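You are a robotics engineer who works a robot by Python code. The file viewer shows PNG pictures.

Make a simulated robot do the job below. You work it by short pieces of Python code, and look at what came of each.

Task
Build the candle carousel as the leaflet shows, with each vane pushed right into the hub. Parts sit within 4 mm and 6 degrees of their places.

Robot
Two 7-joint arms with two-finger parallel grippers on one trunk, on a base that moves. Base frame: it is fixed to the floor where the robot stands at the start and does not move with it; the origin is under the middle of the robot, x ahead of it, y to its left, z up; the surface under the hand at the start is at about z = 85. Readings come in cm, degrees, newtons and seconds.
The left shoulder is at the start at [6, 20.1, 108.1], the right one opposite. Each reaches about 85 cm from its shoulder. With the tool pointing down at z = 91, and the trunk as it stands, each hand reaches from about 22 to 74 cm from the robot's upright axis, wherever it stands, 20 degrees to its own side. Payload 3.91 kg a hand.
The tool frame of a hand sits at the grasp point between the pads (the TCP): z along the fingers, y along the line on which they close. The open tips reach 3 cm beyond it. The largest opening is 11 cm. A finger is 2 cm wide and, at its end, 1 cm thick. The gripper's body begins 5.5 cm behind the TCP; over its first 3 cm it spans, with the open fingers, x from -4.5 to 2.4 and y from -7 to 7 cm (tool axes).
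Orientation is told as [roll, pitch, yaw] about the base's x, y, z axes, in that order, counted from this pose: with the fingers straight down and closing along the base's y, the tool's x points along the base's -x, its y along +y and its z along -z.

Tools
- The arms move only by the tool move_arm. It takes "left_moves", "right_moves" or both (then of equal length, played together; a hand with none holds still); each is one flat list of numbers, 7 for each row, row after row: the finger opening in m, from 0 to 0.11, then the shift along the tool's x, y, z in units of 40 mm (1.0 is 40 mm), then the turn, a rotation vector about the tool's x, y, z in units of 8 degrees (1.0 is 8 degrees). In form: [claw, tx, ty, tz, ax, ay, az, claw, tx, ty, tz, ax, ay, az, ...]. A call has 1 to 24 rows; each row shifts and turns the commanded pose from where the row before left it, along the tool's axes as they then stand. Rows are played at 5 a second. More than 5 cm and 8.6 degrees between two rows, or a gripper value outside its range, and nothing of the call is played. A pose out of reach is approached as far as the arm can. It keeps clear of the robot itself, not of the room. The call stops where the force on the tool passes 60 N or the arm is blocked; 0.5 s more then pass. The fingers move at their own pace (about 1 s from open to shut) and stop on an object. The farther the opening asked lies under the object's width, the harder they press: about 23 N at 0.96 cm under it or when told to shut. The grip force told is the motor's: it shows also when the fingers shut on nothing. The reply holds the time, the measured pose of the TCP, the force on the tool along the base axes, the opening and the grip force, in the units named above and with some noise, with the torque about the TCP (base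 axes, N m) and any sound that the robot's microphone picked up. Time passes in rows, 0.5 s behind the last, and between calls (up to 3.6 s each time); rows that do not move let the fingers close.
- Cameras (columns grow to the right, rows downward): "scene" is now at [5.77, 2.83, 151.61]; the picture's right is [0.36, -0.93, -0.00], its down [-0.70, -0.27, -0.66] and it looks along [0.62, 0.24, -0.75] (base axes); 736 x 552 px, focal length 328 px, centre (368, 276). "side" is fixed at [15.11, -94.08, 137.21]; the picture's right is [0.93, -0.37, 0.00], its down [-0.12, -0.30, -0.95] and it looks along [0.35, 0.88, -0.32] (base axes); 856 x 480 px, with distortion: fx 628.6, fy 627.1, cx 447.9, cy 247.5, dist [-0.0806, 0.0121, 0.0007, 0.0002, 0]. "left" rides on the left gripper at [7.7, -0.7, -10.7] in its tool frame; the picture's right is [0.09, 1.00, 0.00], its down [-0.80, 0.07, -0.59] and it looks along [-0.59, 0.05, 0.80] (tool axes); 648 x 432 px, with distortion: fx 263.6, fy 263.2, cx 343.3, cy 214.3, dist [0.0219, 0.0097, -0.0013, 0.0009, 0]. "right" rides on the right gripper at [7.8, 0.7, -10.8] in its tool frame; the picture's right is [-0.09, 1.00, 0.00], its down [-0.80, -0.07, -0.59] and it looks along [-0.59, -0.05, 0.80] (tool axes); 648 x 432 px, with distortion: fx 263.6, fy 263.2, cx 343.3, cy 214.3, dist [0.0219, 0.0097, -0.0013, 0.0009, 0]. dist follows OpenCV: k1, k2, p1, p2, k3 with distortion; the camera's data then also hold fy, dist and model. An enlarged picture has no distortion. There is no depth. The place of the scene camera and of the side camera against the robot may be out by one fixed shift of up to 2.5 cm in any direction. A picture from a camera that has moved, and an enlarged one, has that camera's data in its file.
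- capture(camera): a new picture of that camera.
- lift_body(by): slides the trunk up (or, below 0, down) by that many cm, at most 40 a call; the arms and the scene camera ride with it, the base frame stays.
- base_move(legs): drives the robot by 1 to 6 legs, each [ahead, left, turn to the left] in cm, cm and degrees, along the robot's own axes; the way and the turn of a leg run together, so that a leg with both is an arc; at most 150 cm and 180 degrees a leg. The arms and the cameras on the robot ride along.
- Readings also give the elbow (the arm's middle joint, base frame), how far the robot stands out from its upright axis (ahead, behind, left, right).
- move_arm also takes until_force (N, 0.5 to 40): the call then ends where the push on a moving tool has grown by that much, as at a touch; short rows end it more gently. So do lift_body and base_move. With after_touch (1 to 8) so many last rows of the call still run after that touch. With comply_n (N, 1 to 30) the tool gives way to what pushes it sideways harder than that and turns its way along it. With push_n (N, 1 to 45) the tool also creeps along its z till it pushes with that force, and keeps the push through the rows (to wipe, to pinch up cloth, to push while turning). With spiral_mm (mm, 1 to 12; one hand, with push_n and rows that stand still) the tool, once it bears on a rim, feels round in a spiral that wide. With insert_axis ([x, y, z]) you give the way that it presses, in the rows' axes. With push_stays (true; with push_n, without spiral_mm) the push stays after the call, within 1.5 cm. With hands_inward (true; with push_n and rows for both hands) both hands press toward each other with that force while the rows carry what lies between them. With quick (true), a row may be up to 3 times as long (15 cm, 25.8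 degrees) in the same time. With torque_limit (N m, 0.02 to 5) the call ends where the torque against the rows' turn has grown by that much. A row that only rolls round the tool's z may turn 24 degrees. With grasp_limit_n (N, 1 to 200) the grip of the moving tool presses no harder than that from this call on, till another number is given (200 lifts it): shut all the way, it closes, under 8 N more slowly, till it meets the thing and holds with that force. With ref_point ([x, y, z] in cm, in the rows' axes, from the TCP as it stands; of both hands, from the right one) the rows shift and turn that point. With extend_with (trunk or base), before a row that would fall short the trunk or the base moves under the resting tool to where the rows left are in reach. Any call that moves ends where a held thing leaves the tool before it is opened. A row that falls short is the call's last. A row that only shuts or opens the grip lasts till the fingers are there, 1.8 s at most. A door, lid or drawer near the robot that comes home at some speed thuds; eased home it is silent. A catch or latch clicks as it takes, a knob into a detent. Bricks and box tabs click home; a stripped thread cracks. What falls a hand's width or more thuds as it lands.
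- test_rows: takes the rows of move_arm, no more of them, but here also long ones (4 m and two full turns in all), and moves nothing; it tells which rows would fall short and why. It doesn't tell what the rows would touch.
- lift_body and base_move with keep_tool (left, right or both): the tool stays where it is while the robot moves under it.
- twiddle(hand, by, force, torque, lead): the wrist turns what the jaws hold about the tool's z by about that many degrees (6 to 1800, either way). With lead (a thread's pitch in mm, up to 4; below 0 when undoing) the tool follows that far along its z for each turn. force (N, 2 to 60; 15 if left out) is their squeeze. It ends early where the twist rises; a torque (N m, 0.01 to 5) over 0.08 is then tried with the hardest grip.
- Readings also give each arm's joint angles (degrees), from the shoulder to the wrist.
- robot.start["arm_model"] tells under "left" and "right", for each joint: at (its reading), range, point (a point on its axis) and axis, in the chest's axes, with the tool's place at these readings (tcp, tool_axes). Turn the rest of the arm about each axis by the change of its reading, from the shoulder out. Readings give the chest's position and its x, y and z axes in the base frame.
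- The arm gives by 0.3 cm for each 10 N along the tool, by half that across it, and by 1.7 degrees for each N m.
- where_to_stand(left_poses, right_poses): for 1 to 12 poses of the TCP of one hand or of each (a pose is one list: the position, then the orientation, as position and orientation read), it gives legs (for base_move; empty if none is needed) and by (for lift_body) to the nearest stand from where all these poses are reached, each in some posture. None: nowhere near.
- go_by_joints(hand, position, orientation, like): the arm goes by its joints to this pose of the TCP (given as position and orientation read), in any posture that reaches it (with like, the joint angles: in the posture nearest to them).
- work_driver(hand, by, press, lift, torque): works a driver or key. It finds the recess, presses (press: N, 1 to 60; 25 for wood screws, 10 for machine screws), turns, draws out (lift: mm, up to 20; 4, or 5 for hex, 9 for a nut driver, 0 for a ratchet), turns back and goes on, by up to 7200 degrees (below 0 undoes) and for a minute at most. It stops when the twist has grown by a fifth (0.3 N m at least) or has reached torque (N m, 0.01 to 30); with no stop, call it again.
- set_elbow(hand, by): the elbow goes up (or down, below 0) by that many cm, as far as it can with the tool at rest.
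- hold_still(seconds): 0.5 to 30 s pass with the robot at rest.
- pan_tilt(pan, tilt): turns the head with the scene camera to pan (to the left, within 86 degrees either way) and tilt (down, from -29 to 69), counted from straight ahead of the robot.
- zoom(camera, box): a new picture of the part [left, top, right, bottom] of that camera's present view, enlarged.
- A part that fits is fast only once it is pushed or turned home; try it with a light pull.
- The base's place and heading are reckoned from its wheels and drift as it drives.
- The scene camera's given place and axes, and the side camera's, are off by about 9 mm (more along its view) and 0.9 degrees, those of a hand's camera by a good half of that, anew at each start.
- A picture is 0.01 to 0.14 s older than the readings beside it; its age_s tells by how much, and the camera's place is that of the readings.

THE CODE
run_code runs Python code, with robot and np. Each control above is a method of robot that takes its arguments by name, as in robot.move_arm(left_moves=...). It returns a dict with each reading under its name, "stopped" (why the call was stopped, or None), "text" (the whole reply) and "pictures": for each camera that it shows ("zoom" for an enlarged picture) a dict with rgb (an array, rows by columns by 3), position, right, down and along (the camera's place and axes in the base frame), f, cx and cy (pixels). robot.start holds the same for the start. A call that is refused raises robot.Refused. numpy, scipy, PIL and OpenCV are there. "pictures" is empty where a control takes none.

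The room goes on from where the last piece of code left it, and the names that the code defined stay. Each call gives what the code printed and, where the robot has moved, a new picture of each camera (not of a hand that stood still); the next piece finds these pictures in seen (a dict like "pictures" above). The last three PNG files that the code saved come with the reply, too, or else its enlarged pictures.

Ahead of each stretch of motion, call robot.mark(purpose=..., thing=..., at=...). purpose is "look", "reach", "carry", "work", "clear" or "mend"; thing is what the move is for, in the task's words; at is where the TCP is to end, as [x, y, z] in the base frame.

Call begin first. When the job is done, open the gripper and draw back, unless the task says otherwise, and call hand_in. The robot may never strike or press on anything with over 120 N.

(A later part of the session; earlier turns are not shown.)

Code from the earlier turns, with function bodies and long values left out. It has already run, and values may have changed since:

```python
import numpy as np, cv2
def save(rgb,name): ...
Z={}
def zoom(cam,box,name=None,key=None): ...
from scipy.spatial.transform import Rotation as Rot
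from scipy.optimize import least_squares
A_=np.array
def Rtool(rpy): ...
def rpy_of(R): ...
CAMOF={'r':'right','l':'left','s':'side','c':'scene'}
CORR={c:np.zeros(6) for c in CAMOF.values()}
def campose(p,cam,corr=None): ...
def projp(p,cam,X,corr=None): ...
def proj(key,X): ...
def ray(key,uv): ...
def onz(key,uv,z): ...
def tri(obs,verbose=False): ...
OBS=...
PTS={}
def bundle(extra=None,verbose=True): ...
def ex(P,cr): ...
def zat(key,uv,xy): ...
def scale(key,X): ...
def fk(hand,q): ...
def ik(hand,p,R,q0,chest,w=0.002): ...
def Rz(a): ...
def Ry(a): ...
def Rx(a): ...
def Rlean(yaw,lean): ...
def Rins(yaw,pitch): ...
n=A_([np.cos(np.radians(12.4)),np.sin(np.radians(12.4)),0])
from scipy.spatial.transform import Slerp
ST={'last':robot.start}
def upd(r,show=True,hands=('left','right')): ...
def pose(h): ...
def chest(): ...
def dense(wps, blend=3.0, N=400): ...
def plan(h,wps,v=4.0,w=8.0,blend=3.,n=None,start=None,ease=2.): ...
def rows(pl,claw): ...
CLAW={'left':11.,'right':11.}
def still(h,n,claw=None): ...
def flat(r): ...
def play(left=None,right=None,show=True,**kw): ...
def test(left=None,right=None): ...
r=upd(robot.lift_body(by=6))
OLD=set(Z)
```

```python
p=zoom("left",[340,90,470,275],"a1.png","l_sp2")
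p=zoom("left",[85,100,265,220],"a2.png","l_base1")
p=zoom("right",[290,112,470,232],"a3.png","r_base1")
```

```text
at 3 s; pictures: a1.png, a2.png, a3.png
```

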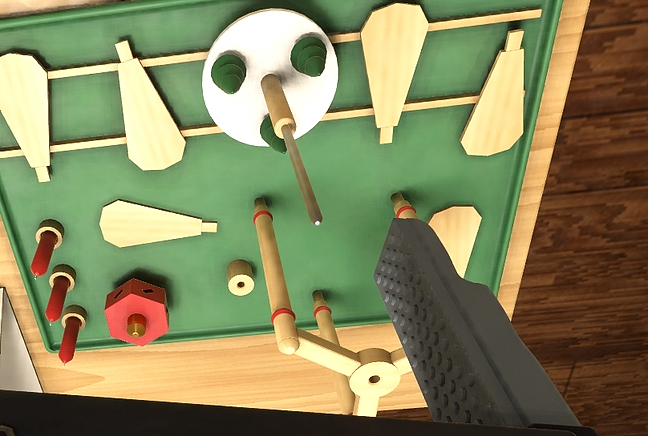

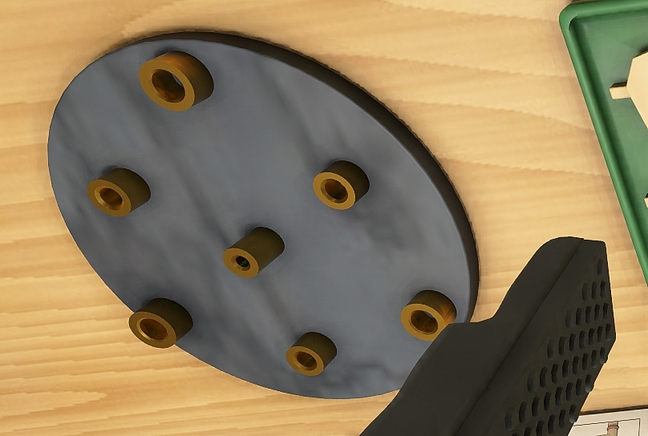

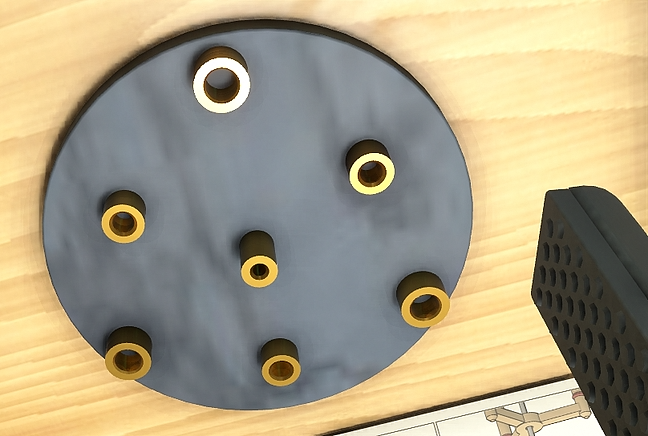

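```python
p=zoom("side",[300,85,460,195],"a1.png","s_f2")
p=zoom("scene",[425,265,565,345],"a2.png","c_f2")
p=zoom("left",[220,150,470,260],"a3.png","l_f2")
```

```text
at 3 s; pictures: a1.png, a2.png, a3.png
```

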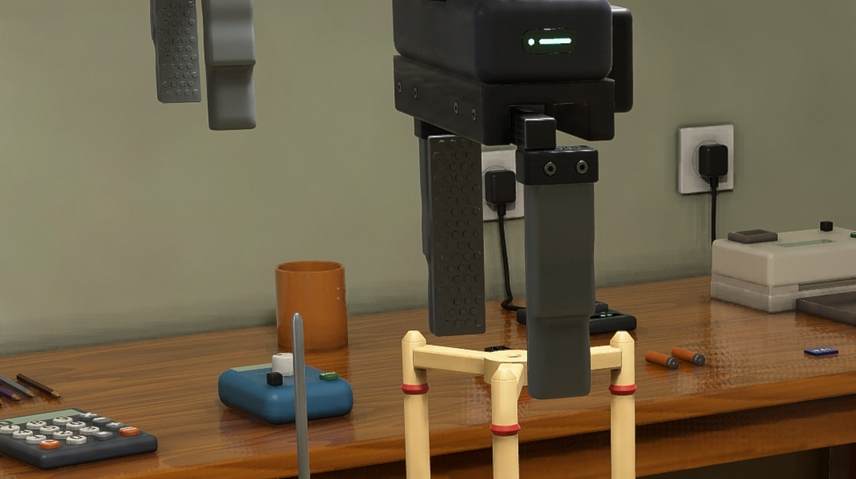

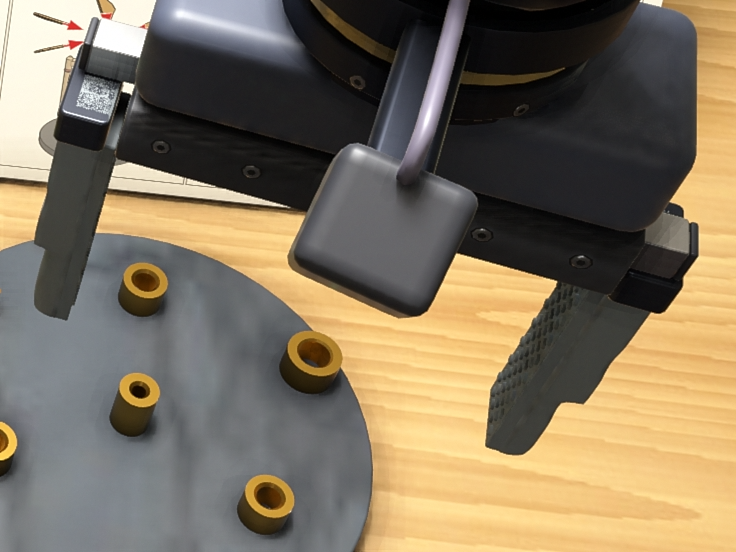

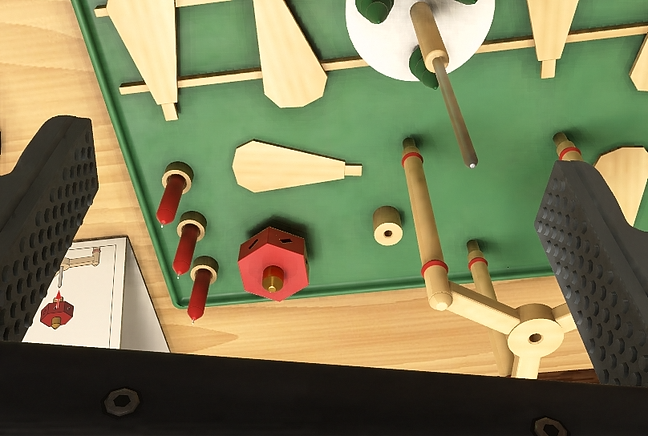

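```python
def tcps(r): return {h:(A_(r[h+'_position'],float),Rtool(r[h+'_orientation'])) for h in ('left','right')}
for k in Z:
    Z[k]['tcp']=tcps(robot.start if k in OLD else ST['last']); Z[k]['old']=(k in OLD and k[0]!='s')
def zoom(cam,box,name=None,key=None):
    z=robot.zoom(camera=cam,box=[float(b) for b in box]); p=z["pictures"]["zoom"]; p['tcp']=tcps(ST['last']); p['old']=False
    if name: save(p["rgb"],name)
    if key: Z[key]=p
    return p
CORR['odo']=np.zeros(6)
def campose(p,cam,corr=None,odo=None):
    corr=CORR[cam] if corr is None else corr
    R=np.stack([p['right'],p['down'],p['along']],1); u,s,vt=np.linalg.svd(R); R=u@vt
    C,R=A_(p['position'])+R@corr[:3], R@Rot.from_rotvec(np.radians(corr[3:])).as_matrix()
    if p.get('old') and odo is not False:
        o=CORR['odo'] if odo is None else odo; Ro=Rot.from_rotvec(np.radians(o[3:])).as_matrix(); C=Ro@C+o[:3]; R=Ro@R
    return C,R
def projp(p,cam,X,corr=None,odo=None):
    C,R=campose(p,cam,corr,odo); q=(np.atleast_2d(X)-C)@R
    x=q[:,0]/q[:,2]; y=q[:,1]/q[:,2]
    if 'dist' in p:
        k1,k2,p1,p2,k3=p['dist']; r2=x*x+y*y; d=1+k1*r2+k2*r2**2+k3*r2**3
        x,y=x*d+2*p1*x*y+p2*(r2+2*x*x), y*d+p1*(r2+2*y*y)+2*p2*x*y
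    return np.stack([p['f']*x+p['cx'],p.get('fy',p['f'])*y+p['cy']],1)
def add(key,**kw):
    for n,uv in kw.items(): OBS.setdefault(n,{})[key]=uv
add('c_base1',A=(354.5,446),B=(207,282),C=(185,104),D=(384.5,96),E=(582,179),F=(529,348),O=(377,225))
add('c_hub2',W=(155,220),Ht=(411.5,144),c1=(560,306),c2=(584,201),c3=(605.5,103))
add('c_sp2',tip=(292.5,230),t1=(312,432),t2=(411,436),t3=(384,367),sl=(353,373),W=(530.5,256.5),p3=(220,104),p2=(391,12))
add('s_f2',tip=(297,313),p3=(413.5,331),p2=(622,332),p1=(504.5,365))
add('l_sp2',tip=(318,223.5),fh=(374.5,379.5),W=(241,285),Ht=(135.5,334),p1=(288,350))
add('l_f2',tip=(473,165.5),fh=(535,338),W=(388.5,233.5),Ht=(272,289),p1=(441,305.5))
add('l_base1',A=(165,85),F=(109,197),E=(153,329),O=(241.5,262),B=(335,189.5),D=(305.5,360.5),C=(424,322))
add('r_base1',A=(221,85),F=(123,222),E=(128,360.5),O=(259,271),B=(372,173.5),D=(281,369.5),C=(425,306))
# points on the hands: (key, hand, kind, sx, sy, uv)
HOBS=[('l_f2','left','pad',1,-1,(91,119)),('l_f2','left','pad',-1,-1,(99,191)),('l_f2','left','pad',1,1,(556,160)),('l_f2','left','pad',-1,1,(533,226)),
('r_f0','right','pad',1,-1,(420,54)),('r_f0','right','pad',-1,-1,(453,153)),('r_f1','right','pad',1,1,(189,53)),('r_f1','right','pad',-1,1,(174,159)),
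('s_f2','right','pad',1,1,(435,335)),('s_f2','right','pad',-1,1,(485,333)),('s_f2','left','pad',1,1,(161,103)),('s_f2','left','pad',-1,1,(201,101)),
('c_f2','right','pad',1,-1,(486,446)),('c_f2','right','pad',-1,-1,(491,389)),('c_f2','right','pad',1,1,(68,320)),('c_sp2','left','pad',1,1,(139,151)),('c_sp2','left','pad',-1,1,(171,120)),
('c_f2','right','s2',1,1,(160,147)),('c_f2','right','s1',1,1,(252,172)),('c_f2','right','s1',1,-1,(482,234)),('c_f2','right','s2',1,-1,(581,262)),
('c_sp2','left','s1',1,-1,(206,22)),('c_sp2','left','s2',1,-1,(260,37)),
('s_f2','right','s2',1,1,(399,87)),('s_f2','right','s1',1,1,(415,93)),('s_f2','right','s1',1,-1,(456,107)),('s_f2','right','s2',1,-1,(474,113)),
('r0','right','s2',1,-1,(164,306)),('r0','right','s1',1,-1,(241,301)),('r0','right','s1',1,1,(437,291)),('r0','right','s2',1,1,(523,287)),
('l0','left','s2',1,-1,(196,271)),('l0','left','s1',1,-1,(267,276)),('l0','left','s1',1,1,(432,288)),('l0','left','s2',1,1,(499,292)),
('l_f2','left','s1',1,-1,(121,402)),('l_f2','left','s1',1,1,(550,430))]
HG=A_([1.0,5.5,3.0,2.0,2.6,4.8,-6.5])
def hpt(g,kind,sx,sy):
    if kind=='pad': return A_([sx*g[0],sy*g[1],g[2]])
    return A_([g[3],sy*(g[4] if kind=='s1' else g[5]),g[6]])
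def bundle(extra=None,verbose=True):
    global HG
    names=list(OBS); cams=list(CORR); nc=6*len(cams)
    x0=np.concatenate([np.concatenate([CORR[c] for c in cams])]+[PTS[n] if n in PTS else tri(OBS[n]) for n in names]+[HG])
    sig={'right':(.35,.35),'left':(.35,.35),'side':(1.5,.6),'scene':(1.5,.6),'odo':(A_([.5,.5,.03]),A_([.03,.03,.4]))}
    byk={}
    for i,n in enumerate(names):
        for k,uv in OBS[n].items(): byk.setdefault(k,([],[])); byk[k][0].append(i); byk[k][1].append(uv)
    def hres(cr,g):
        out=[]
        for k,h,kind,sx,sy,uv in HOBS:
            p,R=Z[k]['tcp'][h]; out.append(projp(Z[k],CAMOF[k[0]],p+R@hpt(g,kind,sx,sy),cr[CAMOF[k[0]]],False)[0]-uv)
        return A_(out)
    def res(x):
        cr={c:x[6*i:6*i+6] for i,c in enumerate(cams)}; PP=x[nc:-7].reshape(-1,3); P=dict(zip(names,PP)); g=x[-7:]
        r=[]
        for c in cams: r+=list(cr[c][:3]/sig[c][0])+list(cr[c][3:]/sig[c][1])
        for k,(ii,uv) in byk.items(): r+=list(((projp(Z[k],CAMOF[k[0]],PP[ii],cr[CAMOF[k[0]]],cr['odo'])-A_(uv))/1.2).ravel())
        r+=list((hres(cr,g)/2.).ravel()); r+=[(g[0]-1)/.1,(g[1]-5.5)/.1,(g[2]-3)/.1]
        if extra: r+=list(extra(P,cr))
        return A_(r)
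    s=least_squares(res,x0,loss='soft_l1',f_scale=2.)
    for i,c in enumerate(cams): CORR[c]=s.x[6*i:6*i+6]
    for i,n in enumerate(names): PTS[n]=s.x[nc+3*i:nc+3+3*i]
    HG=s.x[-7:]
    if verbose:
        for c in cams: print(c,CORR[c])
        for n in names: print(n,PTS[n],{k:np.round(proj(k,PTS[n])[0]-uv,1).tolist() for k,uv in OBS[n].items() if np.abs(proj(k,PTS[n])[0]-uv).max()>1.5})
        print('HG',HG); print([(o[0],o[2],np.round(e,1).tolist()) for o,e in zip(HOBS,hres(CORR,HG)) if np.abs(e).max()>1.5])
    return s
s=bundle(ex)
```

```text
right [-0.12 -0.24 -0.   -0.19  0.34  0.08]
left [ 0.12 -0.42 -1.4  -0.08 -0.05 -0.5 ]
side [-0.49  1.61  0.08 -0.29  0.52 -0.11]
scene [ 1.1   0.84  1.59 -0.06  0.23  0.43]
odo [ 0.05 -0.14  0.06  0.01 -0.04  0.07]
A [50.67 -1.82 88.18] {'l_base0': [-1.9, 1.1], 'c_base1': [1.8, 2.8], 'l_base1': [2.4, -0.0], 'r_base1': [1.5, 0.3]}
B [55.5   4.95 88.15] {}
C [63.27  7.9  88.18] {}
D [66.66  0.32 88.15] {'l_base0': [0.5, 3.6]}
E [65.34 -7.86 88.19] {}
F [57.05 -7.07 88.15] {}
O [59.74 -0.61 89.14] {}
W [65.44 42.95 88.31] {'l_tray0': [-0.9, -1.7]}
Ht [69.01 33.48 92.43] {}
c1 [62.78 24.97 93.51] {}
c2 [67.65 26.05 93.5 ] {}
c3 [72.5  27.14 93.51] {}
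t1 [43.85 44.29 94.51] {}
t2 [45.56 38.73 94.57] {'l_tray1': [1.7, -0.1]}
t3 [49.37 43.05 94.5 ] {}
sl [46.26 42.04 98.1 ] {'c_sp0': [-0.5, -3.8]}
fh [ 60.49  50.05 105.11] {}
p1 [ 57.83  43.46 105.91] {'s_fr0': [-2.0, 1.7], 'c_fr0': [0.3, -2.4], 's_f2': [-1.3, 2.0]}
p2 [ 67.43  50.92 105.81] {'c_sp2': [-0.4, 1.7]}
tip [ 46.26  42.01 109.83] {}
p3 [ 56.26  55.53 105.82] {}
HG [ 0.97  5.58  3.    2.35  2.52  4.58 -6.39]
[('l_f2', 'pad', [0.6, -2.0]), ('r_f0', 'pad', [-1.8, 1.1]), ('s_f2', 'pad', [0.4, -2.0]), ('c_f2', 'pad', [-0.3, -2.4]), ('c_f2', 'pad', [-1.6, 1.0]), ('c_sp2', 'pad', [1.4, 1.5]), ('l0', 's2', [-7.5, -2.6]), ('l0', 's1', [-5.8, -3.1]), ('l0', 's1', [-2.8, -3.7]), ('l0', 's2', [-3.2, -2.9]), ('l_f2', 's1', [3.3, 1.6]), ('l_f2', 's1', [1.4, 3.4])]
at 3 s; pictures: none, as the robot has not moved
```

```python
r=robot.capture(camera='left'); print(r.keys()); print(r['text'])
for i in range(4):
    r=robot.capture(camera='left'); p=r['pictures']['left']; print(p['position'],p['along'],p['age_s'])
for k in ('l0','l_f2','l_sp2'):
    p,R=Z[k]['tcp']['left']; print(k,p,Z[k]['position'],R.T@(Z[k]['position']-p))
for k in ('r0','r_base1'):
    p,R=Z[k]['tcp']['right']; print(k,p,Z[k]['position'],R.T@(Z[k]['position']-p))
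for i in range(3):
    r=robot.hold_still(seconds=0.5); print(r['left_position'],r['left_orientation'],r['right_position'],r['right_orientation'],r['chest position'],r['robot x, y, heading'])
upd(r,False)
r=robot.capture(camera='left'); p=r['pictures']['left']; print(p['position'])
```

```text
dict_keys(['stopped', 'text', 'taken', 'pictures'])
taken
[ 33.1   34.16 134.76] [ 0.59  0.05 -0.8 ] 0.025
[ 33.1   34.16 134.76] [ 0.59  0.05 -0.8 ] 0.025
[ 33.1   34.16 134.76] [ 0.59  0.05 -0.8 ] 0.025
[ 33.1   34.16 134.76] [ 0.59  0.05 -0.8 ] 0.025
l0 [ 34.36  34.81 117.64] [ 26.96  34.13 128.34] [  7.4   -0.67 -10.7 ]
l_f2 [ 40.68  35.02 124.  ] [ 33.1   34.16 134.76] [  7.6   -0.84 -10.75]
l_sp2 [ 40.68  35.02 124.  ] [ 33.1   34.16 134.76] [  7.6   -0.84 -10.75]
r0 [ 37.31  -2.69 112.65] [ 29.45  -2.02 123.36] [  7.84   0.7  -10.72]
r_base1 [ 43.47  -2.46 119.01] [ 35.64  -2.   129.85] [  7.83   0.49 -10.84]
[40.68, 35.02, 124.03] [0.1, 0.0, 0.0] [43.46, -2.45, 119.05] [0.1, -0.1, 0.1] [6.04, -0.02, 114.37] [6.51, -0.41, 0.1]
[40.68, 35.02, 124.03] [0.1, 0.0, 0.0] [43.46, -2.45, 119.05] [0.1, -0.1, 0.1] [6.05, -0.01, 114.37] [6.52, -0.41, 0.1]
[40.68, 35.02, 124.03] [0.1, 0.0, 0.0] [43.46, -2.45, 119.05] [0.1, -0.1, 0.1] [6.05, -0.01, 114.37] [6.52, -0.41, 0.1]
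[ 33.09  34.16 134.78]
at 4 s; pictures: scene, side
```

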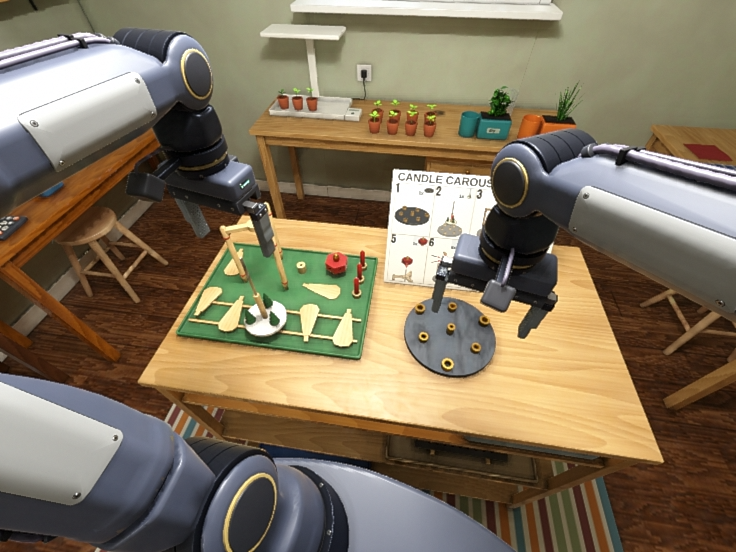

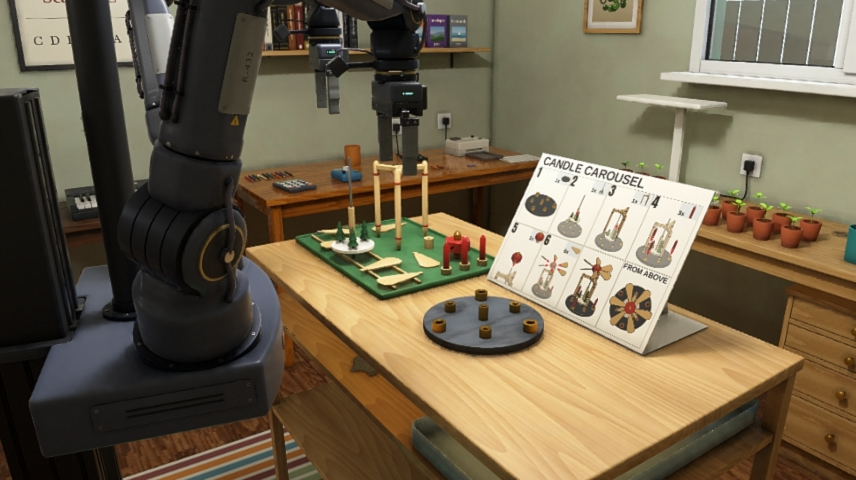

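```python
def rawcam(p):
    R=np.stack([p['right'],p['down'],p['along']],1); u,s,vt=np.linalg.svd(R); return A_(p['position'],float),u@vt
NOM={}
for h,ks,t in (('left',('l0','l_f2'),[7.7,-.7,-10.7]),('right',('r0','r_base1'),[7.8,.7,-10.8])):
    Rs=[Z[k]['tcp'][h][1].T@rawcam(Z[k])[1] for k in ks]; print(h,np.round(Rs[0].T,4),np.round(Rs[1].T,4))
    NOM[h]=(A_(t),Rot.from_matrix(Rs).mean().as_matrix())
def handfrom(p,h):
    C,R=rawcam(p); t,Rc=NOM[h]; Rt=R@Rc.T; return C-Rt@t,Rt
s0={'left':handfrom(Z['l0'],'left'),'right':handfrom(Z['r0'],'right')}
s1={'left':handfrom(Z['l_f2'],'left'),'right':handfrom(Z['r_base1'],'right')}
print('cost before',s.cost)
for k in Z:
    Z[k]['tcp_read']=Z[k]['tcp']; Z[k]['tcp']=s0 if k in OLD else s1
s=bundle(ex); print('cost',s.cost)
```

```text
left [[ 0.09  1.   -0.  ]
 [-0.8   0.07 -0.6 ]
 [-0.59  0.05  0.8 ]] [[ 0.09  1.    0.  ]
 [-0.8   0.07 -0.6 ]
 [-0.59  0.05  0.8 ]]
right [[-0.09  1.    0.  ]
 [-0.8  -0.07 -0.59]
 [-0.59 -0.05  0.8 ]] [[-0.09  1.    0.  ]
 [-0.8  -0.07 -0.59]
 [-0.59 -0.05  0.8 ]]
cost before 77.65364128310864
right [-0.05 -0.37  0.06 -0.33  0.07  0.16]
left [ 0.   -0.3  -1.33  0.01 -0.14 -0.39]
side [-0.58  1.72  0.02 -0.24  0.59 -0.02]
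scene [ 1.35  0.85  1.56 -0.06  0.18  0.56]
odo [ 0.06 -0.15  0.07  0.01 -0.04  0.08]
A [50.64 -1.96 88.21] {'c_base0': [-1.7, 0.3], 'l_base0': [-1.7, 0.9], 'c_base1': [1.4, 2.6], 'l_base1': [2.6, -0.0]}
B [55.49  4.8  88.17] {}
C [63.25  7.72 88.21] {}
D [66.62  0.14 88.18] {'l_base0': [0.4, 3.6]}
E [65.29 -8.03 88.21] {}
F [57.01 -7.22 88.18] {'c_base0': [-1.6, 0.4]}
O [59.71 -0.77 89.17] {'c_base0': [-1.6, 0.2], 'c_base1': [1.0, -1.6]}
W [65.47 42.75 88.38] {}
Ht [69.04 33.28 92.48] {}
c1 [62.79 24.78 93.56] {}
c2 [67.66 25.85 93.55] {}
c3 [72.51 26.93 93.55] {}
t1 [43.91 44.13 94.59] {}
t2 [45.61 38.56 94.64] {'l_tray1': [1.6, -0.2]}
t3 [49.43 42.88 94.57] {}
sl [46.32 41.87 98.16] {'c_sp0': [-0.5, -4.0]}
fh [ 60.54  49.83 105.18] {}
p1 [ 57.89  43.27 105.96] {'s_fr0': [-2.0, 1.7], 'c_fr0': [0.2, -2.3], 's_f2': [-1.3, 1.9]}
p2 [ 67.5   50.72 105.87] {'c_sp2': [-0.4, 1.7]}
tip [ 46.34  41.84 109.88] {}
p3 [ 56.35  55.35 105.89] {}
HG [ 0.97  5.57  3.    2.34  2.52  4.59 -6.35]
[('r_f1', 'pad', [-0.0, -1.8]), ('s_f2', 'pad', [0.9, -1.8]), ('c_f2', 'pad', [0.6, -3.0]), ('c_f2', 'pad', [-0.7, 1.7])]
cost 61.01812251233625
at 4 s; pictures: none, as the robot has not moved
```

```python
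def hands_now():
    return {h:handfrom(robot.capture(camera=h)['pictures'][h],h) for h in ('left','right')}
HN={'t':None}
def hp(h=None):
    if HN['t']!=ST['last']['t']: HN['v']=hands_now(); HN['t']=ST['last']['t']
    return HN['v'] if h is None else HN['v'][h]
def zoom(cam,box,name=None,key=None):
    t=hp()
    z=robot.zoom(camera=cam,box=[float(b) for b in box]); p=z["pictures"]["zoom"]; p['tcp']=t; p['old']=False
    if name: save(p["rgb"],name)
    if key: Z[key]=p
    return p
SIZE={'scene':(736,552),'side':(856,480),'left':(648,432),'right':(648,432)}
def look(cam,X,mag=6,name=None,key=None):
    full=robot.capture(camera=cam)['pictures'][cam]; u,v=projp(full,cam,A_(X,float))[0]; W,H=SIZE[cam]
    w,h=W/mag/2,H/mag/2; u=np.clip(u,w,W-w); v=np.clip(v,h,H-h)
    return zoom(cam,[u-w,v-h,u+w,v+h],name,key)
def cmp():
    for h in ('left','right'):
        p,R=hp(h); print(h,'cam-derived',p,rpy_of(R),'minus reading',p-pose(h)[0])
tip=PTS['tip']
pl=plan('left',[([tip[0],tip[1],114.5],Rlean(0,0))],v=3.); pr=plan('right',[([38,-20,126],Rlean(10,5))],v=3.5)
Lr=rows(pl,np.linspace(9,3,len(pl)-1)); Rr=rows(pr,np.linspace(9,3.6,len(pr)-1))
test(Lr,Rr)
robot.mark(purpose="reach",thing="spindle with the trees",at=[tip[0],tip[1],106.3])
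r=play(Lr+still('left',3,3),Rr); cmp()
look('left',tip,3,'a1.png','l_g1'); look('scene',tip+[0,0,2],5,'a2.png','c_g1'); look('side',tip+[0,0,2],6,'a3.png','s_g1')
for k in ('l_g1','c_g1','s_g1'): print(k,proj(k,tip))
```

```text
8 rows; every row is in reach
t 7.5 stopped None
 left p [ 46.11  41.89 114.05] o [-0.2  0.2 -0.2] F [-0.4  0.9  0.4] M [-0.01  0.02  0.  ] w 2.97 g 0.0 q [ 15.  11.  -8.  92. -18.  71. -18.]
 right p [ 38.08 -20.07 125.78] o [-0.1 -4.8  9.8] F [0.  0.1 0.3] M [-0.02 -0.02 -0.01] w 3.63 g 0.0 q [-33.  -7.  -8. 104. -21.  88.  16.]
  * left_mean force: [-0.09, -0.01, -0.18]
  * right_mean force: [0.04, -0.04, -0.04]
  * left joints allow a turn about the tool's z of: [160.0, -190.0]
  * right joints allow a turn about the tool's z of: [160.0, -190.0]
 chest [  6.04  -0.05 114.37]
left cam-derived [ 46.4   41.89 114.13] [ 0.08  0.25 -0.18] minus reading [0.29 0.   0.08]
right cam-derived [ 38.19 -19.92 125.72] [-0.09 -4.88  9.95] minus reading [ 0.11  0.15 -0.06]
l_g1 [[324.37 217.25]]
c_g1 [[383.7  312.56]]
s_g1 [[433.28 294.07]]
at 7 s; pictures: scene, right, left, side, a1.png, a2.png, a3.png
```

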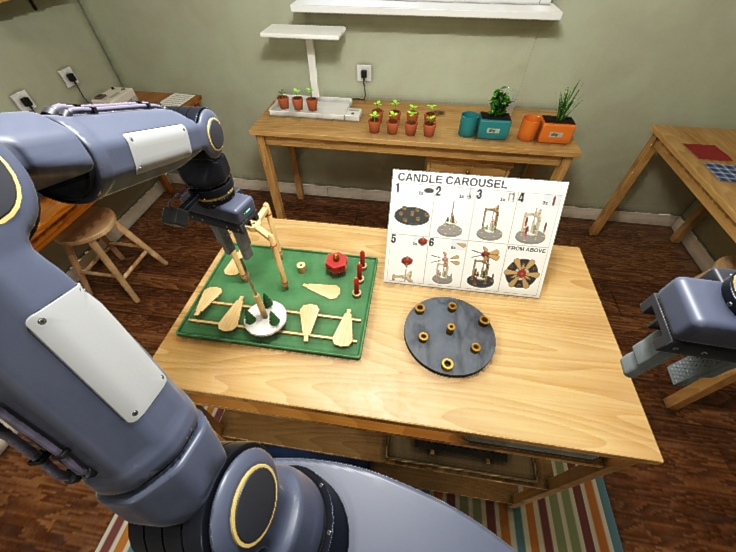

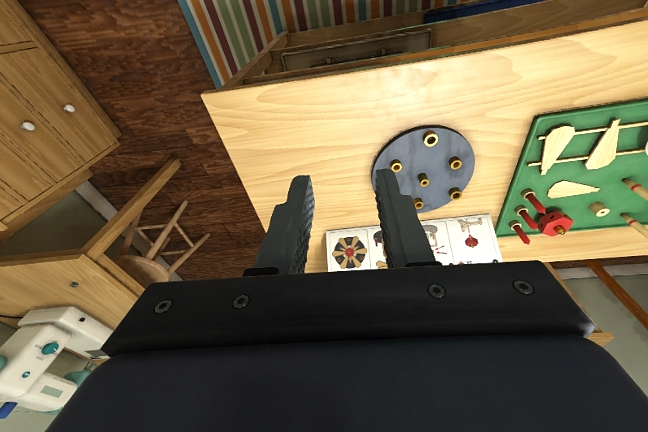

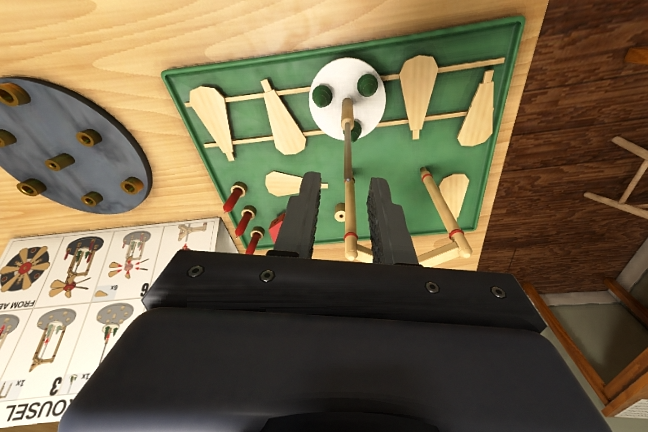

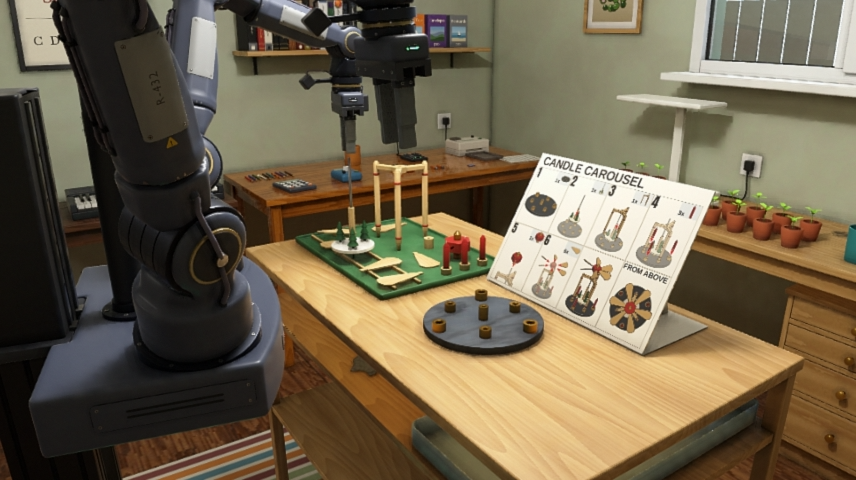

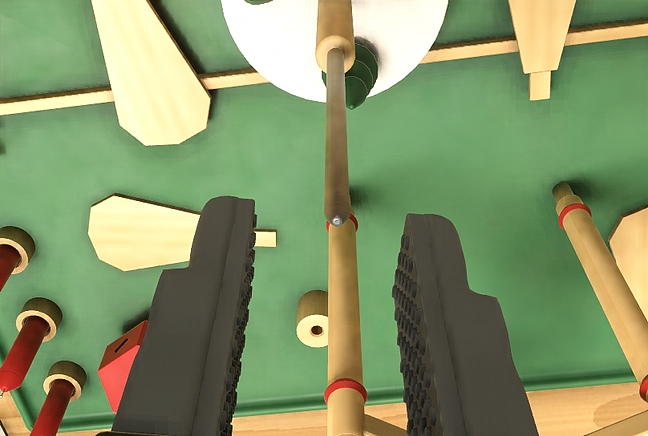

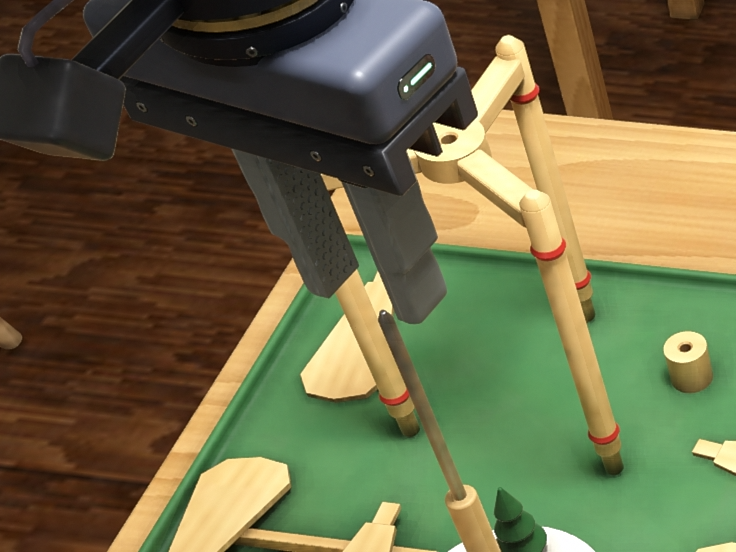

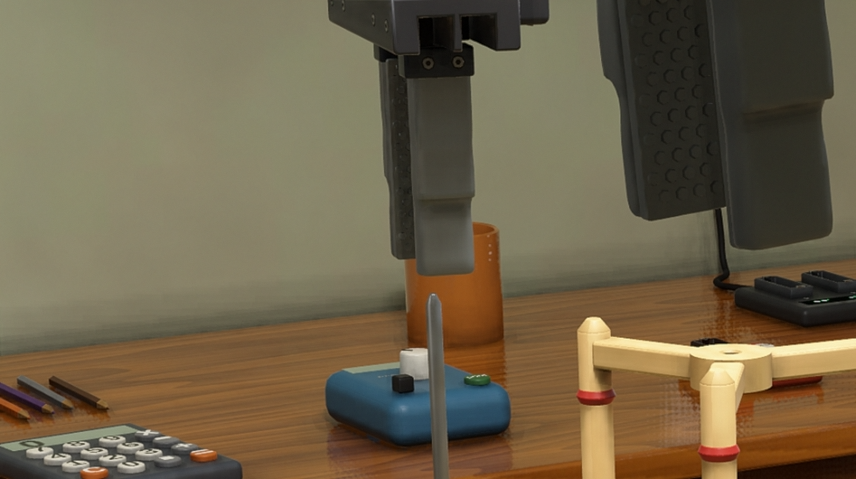

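```python
def fithand(obs,p0,R0_,fixR=False):
    # obs: list of (key, point in tool, uv)
    def f(x):
        R=Rot.from_rotvec(np.radians(x[3:])).as_matrix()@R0_; p=p0+x[:3]
        return np.concatenate([(proj(k,p+R@A_(X))[0]-uv) for k,X,uv in obs]+[x[3:]/(0.01 if fixR else .3)])
    s=least_squares(f,np.zeros(6)); return s.x,s.fun
o=[('c_g1',hpt(HG,'s2',1,1),(141,107)),('c_g1',hpt(HG,'s1',1,1),(191,121)),('c_g1',hpt(HG,'s1',1,-1),(315.5,156)),('c_g1',hpt(HG,'s2',1,-1),(368,171)),
('s_g1',[0.97,1.55,3],(397,259)),('c_g1',[.97,1.55,3],(329,298)),('c_g1',[-.97,1.55,3],(358,268))]
for nm,(p,R) in (('read',pose('left')),('cam',hp('left'))):
    x,f=fithand(o,p,R); print(nm,x,f, p+x[:3])
# left camera pose from the static points
so=[(PTS['tip'],(337,222)),(PTS['W'],(316.5,330.5)),(PTS['t3'],(352,107)),(PTS['sl'],(335,54))]
for X,uv in so: print(proj('l_g1',X)[0]-uv)
p,R=hp('left'); print('pads',proj('l_g1',p+R@A_([.97,-1.55,3])),proj('l_g1',p+R@A_([.97,1.55,3])))
print('axis',proj('l_g1',[p+R@A_([0,0,z]) for z in (4,4.3,4.6,16)]))
```

```text
read [ 0.24 -0.18 -0.01  0.18  0.33 -0.  ] [ 0.44  0.67 -0.13  0.42 -0.26  0.03 -0.15 -0.32  0.29 -0.38 -0.87  1.14  0.91 -1.6   0.61  1.09 -0.01] [ 46.35  41.71 114.04]
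cam [-0.05 -0.17 -0.09 -0.03  0.29 -0.02] [ 0.46  0.57 -0.08  0.38 -0.14  0.13 -0.02 -0.18  0.27 -0.4  -1.06  1.07  0.72 -1.66 -0.1   0.96 -0.07] [ 46.35  41.72 114.04]
[-12.63  -4.75]
[-5.07 -1.2 ]
[-7.61 -3.16]
[-8.61 -1.6 ]
pads [[255.68 200.6 ]] [[405.36 213.61]]
axis [[326.52 224.34]
 [326.56 217.8 ]
 [326.6  211.43]
 [327.69  52.47]]
at 7 s; pictures: none, as the robot has not moved
```

```python
p,R=pose('left')
pl=plan('left',[(p+[0,.2,-1.],Ry(-.2)@R),(p+[0,.2,-7.7],Ry(-.3)@R)],v=2.,blend=.5)
r=play(rows(pl,3)+still('left',1,3)); cmp()
p,R=hp('left')
look('left',p+[0,0,-3],3,'a1.png','l_g2'); look('side',p+[0,0,-5],5,'a3.png','s_g2')
print('axis',proj('l_g2',[p+R@A_([0,0,z]) for z in (0,3,5,8.2,12)]))
print('pads',proj('l_g2',p+R@A_([.97,-1.55,3])),proj('l_g2',p+R@A_([.97,1.55,3])))
```

```text
t 8.9 stopped None
 left p [ 46.33  42.06 106.44] o [ 0.1 -0.3 -0.1] F [ 0.6 -0.6 -0.5] M [ 0.01 -0.04 -0.01] w 2.97 g 0.0 q [ 18.  17. -10.  98. -18.  57. -18.]
  * left joints allow a turn about the tool's z of: [160.0, -250.0]
 chest [  6.04  -0.05 114.37]
left cam-derived [ 46.54  41.95 106.35] [ 0.24 -0.24 -0.18] minus reading [ 0.21 -0.11 -0.09]
right cam-derived [ 38.19 -19.94 125.74] [-0.08 -4.9   9.94] minus reading [ 0.11  0.15 -0.05]
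axis [[324.28 302.68]
 [324.86 217.89]
 [325.16 173.59]
 [325.55 116.74]
 [325.9   64.93]]
pads [[254.18 171.  ]] [[403.86 184.01]]
at 9 s; pictures: scene, left, side, a1.png, a3.png
```

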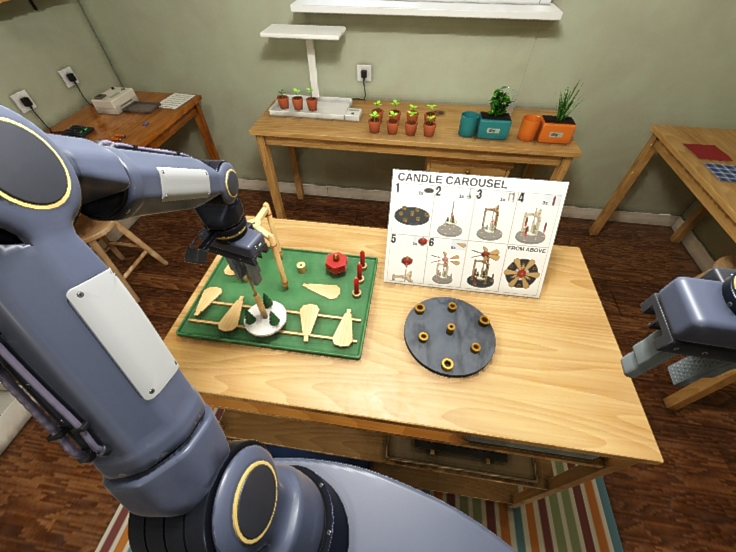

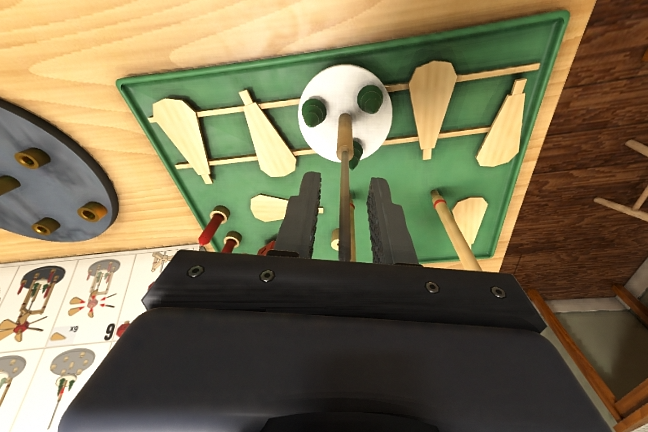

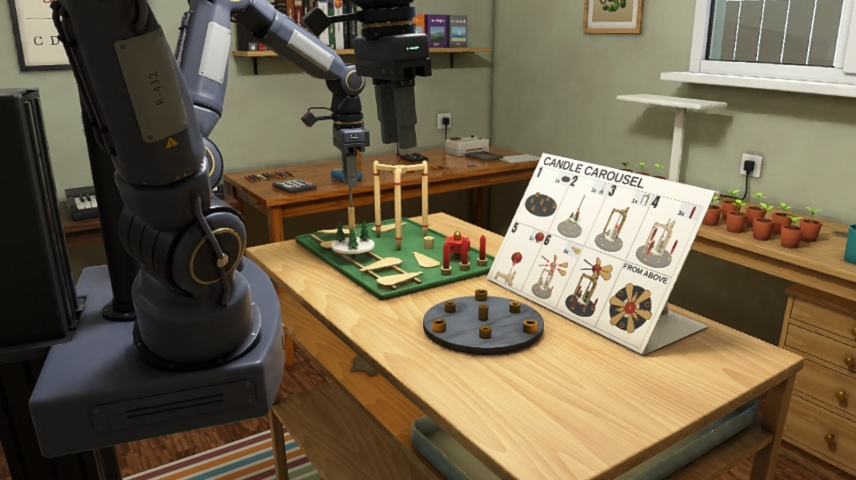

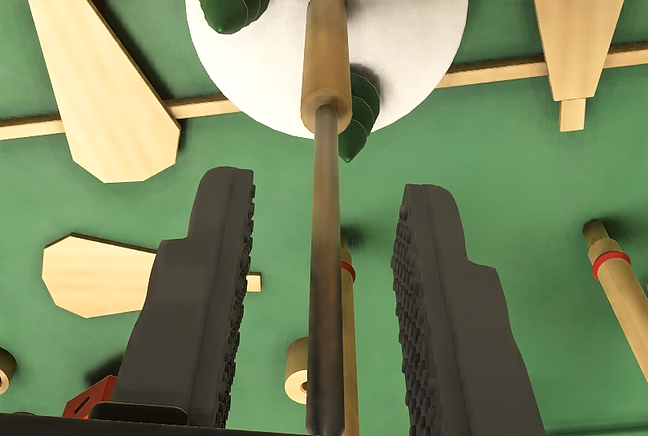

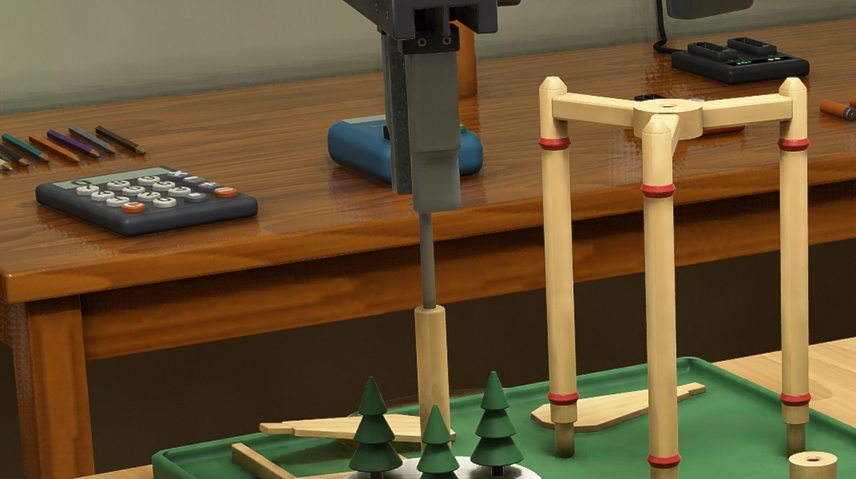

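```python
r=play(still('left',1,0)+still('left',1,0))
assert 0.2<r['left_grip_width']<0.8
p,R=pose('left'); O=PTS['O']; d=O-PTS['tip']; d[2]=0
tgt=p+d+[0,0,4.2]
robot.mark(purpose="carry",thing="spindle with the trees",at=list(tgt-[0,0,3.9]))
pl=plan('left',[(p+[0,0,6],R),(p+d+[0,0,6.5],R),(tgt,R)],v=3.5,blend=3)
r=play(rows(pl,0)+still('left',2,0)); cmp()
look('side',O+[0,0,4],6,'a1.png','s_i1'); look('scene',O+[0,0,7],5,'a2.png','c_i1'); look('left',O+[0,0,4],3,'a3.png','l_i1')
```

```text
t 10.1 stopped None
 left p [ 46.23  42.01 106.45] o [ 0.1 -0.3 -0.1] F [-0.7 -0.8  0.7] M [-0.02  0.02 -0.02] w 0.55 g 23.0 q [ 18.  16. -10.  98. -18.  57. -18.]
  * left_mean force: [-0.21, -0.35, 0.16]
  * right_mean force: [-0.25, -0.11, -0.06]
  * left joints allow a turn about the tool's z of: [160.0, -250.0]
 chest [  6.04  -0.05 114.37]
t 14.7 stopped None
 left p [ 59.77  -0.39 110.8 ] o [ 0.1 -0.5  0. ] F [-0.1 -0.1 -0.5] M [-0.01 -0.03  0.  ] w 0.55 g 22.7 q [-26.  49.   4.  66. -21.  75.  36.]
  * left_mean force: [0.12, -0.05, -0.95]
  * right_mean force: [0.12, 0.29, 0.02]
  * left joints allow a turn about the tool's z of: [220.0, -170.0]
 chest [  6.08  -0.21 114.19]
left cam-derived [ 59.82  -0.33 110.79] [-0.03 -0.28 -0.03] minus reading [ 0.05  0.06 -0.01]
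right cam-derived [ 38.02 -19.97 125.41] [-0.01 -4.91  9.92] minus reading [-0.12  0.17 -0.1 ]
at 15 s; pictures: scene, left, side, a1.png, a2.png, a3.png
```

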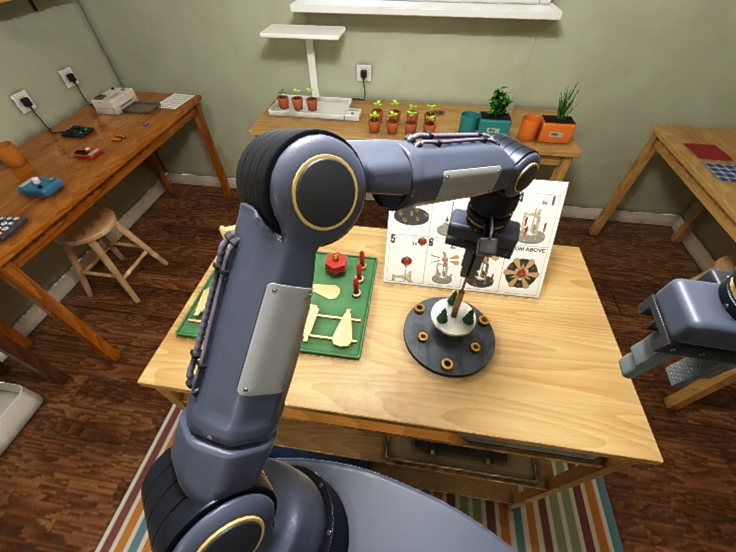

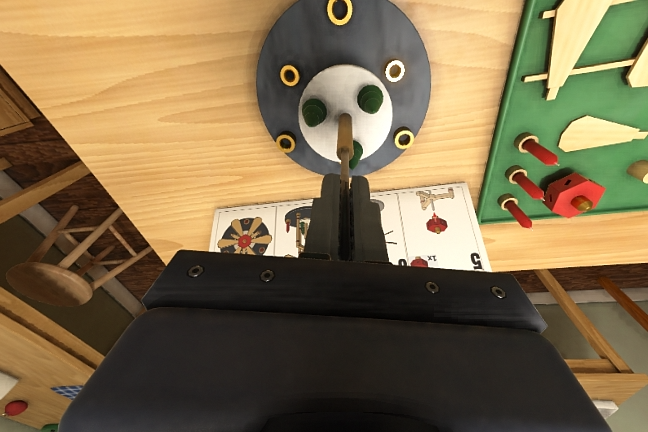

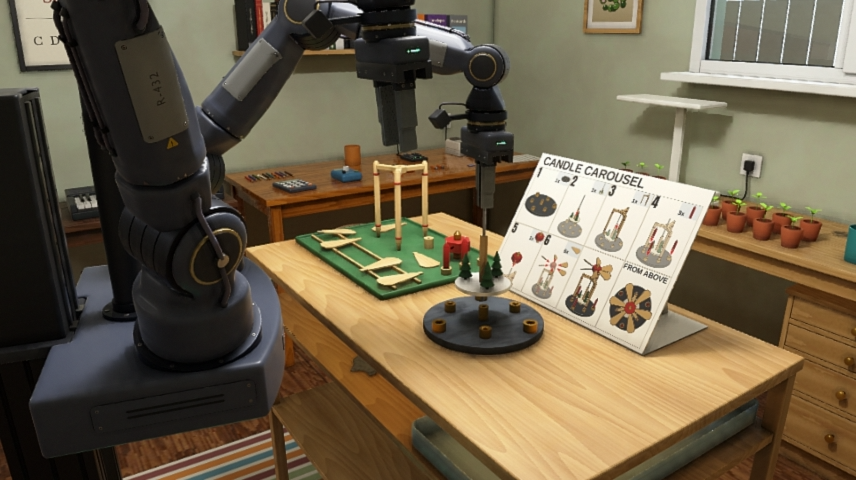

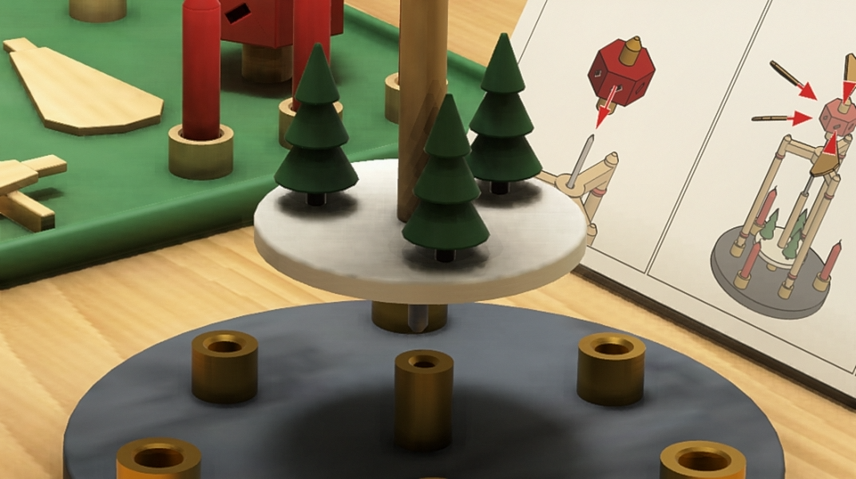

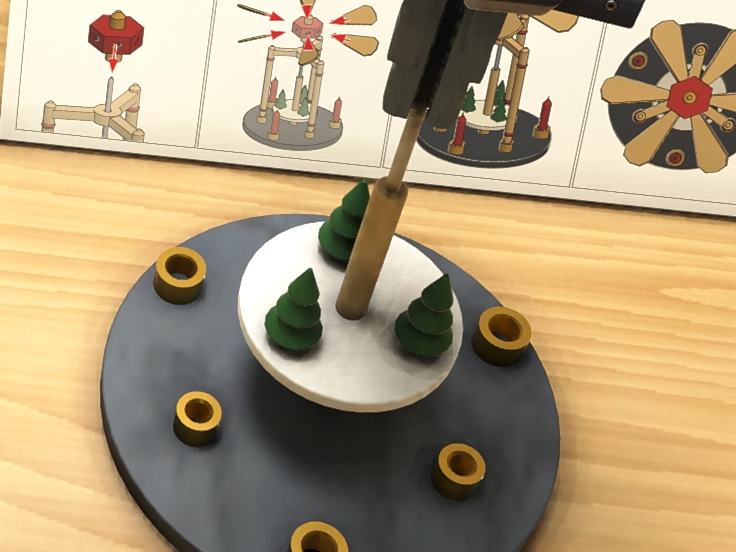

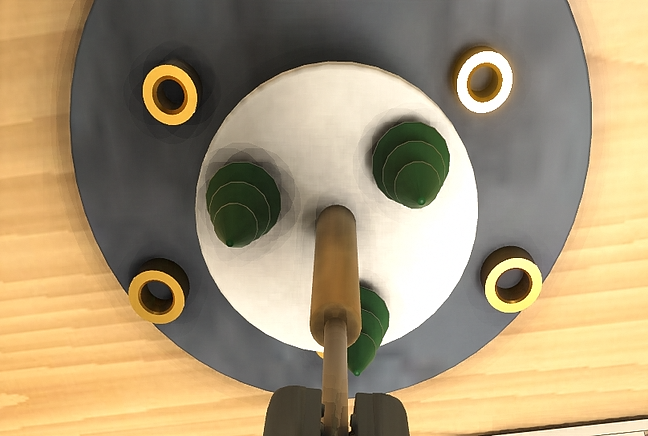

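```python
def reg(key,verbose=True,**kw):
    # re-register a picture on known points by a small turn of the camera (and a shift if 4+ points)
    p=Z[key]; cam=CAMOF[key[0]]; X=A_([PTS[n] for n in kw]); uv=A_(list(kw.values()),float)
    ts=.25 if cam in('left','right') else .1
    f=lambda x: np.concatenate([(projp(p,cam,X,CORR[cam]+x)-uv).ravel()/.7,x[:3]/ts,x[3:]/.2])
    s=least_squares(f,np.zeros(6)); p['dc']=s.x
    if verbose: print(key,'before',(projp(p,cam,X,CORR[cam])-uv).mean(0),'rms after',np.sqrt(np.mean((s.fun[:-6]*.7)**2)).round(2),s.x)
_campose=campose
def campose(p,cam,corr=None,odo=None):
    if corr is None: corr=CORR[cam]+p.get('dc',0)
    return _campose(p,cam,corr,odo)
reg('s_i1',O=(424,361),B=(224.5,343),D=(612,345),A=(158.5,455),E=(703,458))
reg('c_i1',C=(181,267),B=(199,411),E=(505,327),F=(462,464))
reg('l_i1',F=(169.5,95),B=(484,82),E=(156,297),C=(513,286))
T=[tri({'s_i1':(317.5,43),'c_i1':(310,268),'l_i1':(420,204)},True),tri({'s_i1':(448,93),'c_i1':(447,273),'l_i1':(230.5,243)},True),tri({'s_i1':(503,33),'c_i1':(364,178),'l_i1':(357.5,374)},True)]
m=np.mean(T,0); print('trees',m-PTS['O'])
print('sleeve',tri({'c_i1':(392,186),'l_i1':(335,326)},True)-PTS['O'])
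print('pin',zat('s_i1',(417.5,333),m)-PTS['O'])
```

```text
s_i1 before [-0.01 -0.1 ] rms after 0.5 [ 0.04 -0.04  0.08 -0.02 -0.01  0.01]
c_i1 before [ 0.64 -1.34] rms after 0.13 [-0.   -0.01 -0.02  0.05  0.03  0.03]
l_i1 before [-3.21 -4.54] rms after 0.41 [-0.09 -0.11 -0.09  0.06 -0.07  0.02]
[57.23  1.75 98.89] [0.055, 0.012, 0.043]
[58.9  -3.68 98.93] [0.045, 0.069, 0.036]
[62.78  0.55 98.92] [0.079, 0.083, 0.008]
trees [-0.08  0.31  9.75]
[ 59.46  -0.49 102.84] [0.008, 0.008]
sleeve [-0.25  0.28 13.68]
pin [-0.09  0.31  0.82]
at 15 s; pictures: none, as the robot has not moved
```

```python
p,R=pose('left'); z0=p[2]
pl=plan('left',[(p+[.07,-.31,-.2],R),(p+[.07,-.31,-4.0],R)],v=.4,blend=.15,ease=1)
print(len(pl))
r=play(rows(pl,0),until_force=6); print(z0-pose('left')[0][2])
look('side',O+[0,0,4],6,'a1.png','s_i2')
```

```text
13
t 17.7 stopped stopped in row 12 (left hand): the force on the tool changed by as much as was asked; the commanded pose now lies on the row's line, as far along as the tool got
 left p [ 59.89  -0.86 107.16] o [ 0.2 -0.5  0. ] F [-0.1  0.4 -1.5] M [ 0.1   0.01 -0.03] w 0.55 g 22.7 q [-25.  51.   3.  69. -22.  71.  36.]
  * left joints allow a turn about the tool's z of: [230.0, -180.0]
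  * stopped in row 12 (left hand): the force on the tool changed by as much as was asked; the commanded pose now lies on the row's line, as far along as the tool got
 chest [  6.08  -0.21 114.18]
3.6400000000000006
at 18 s; pictures: scene, left, side, a1.png
```

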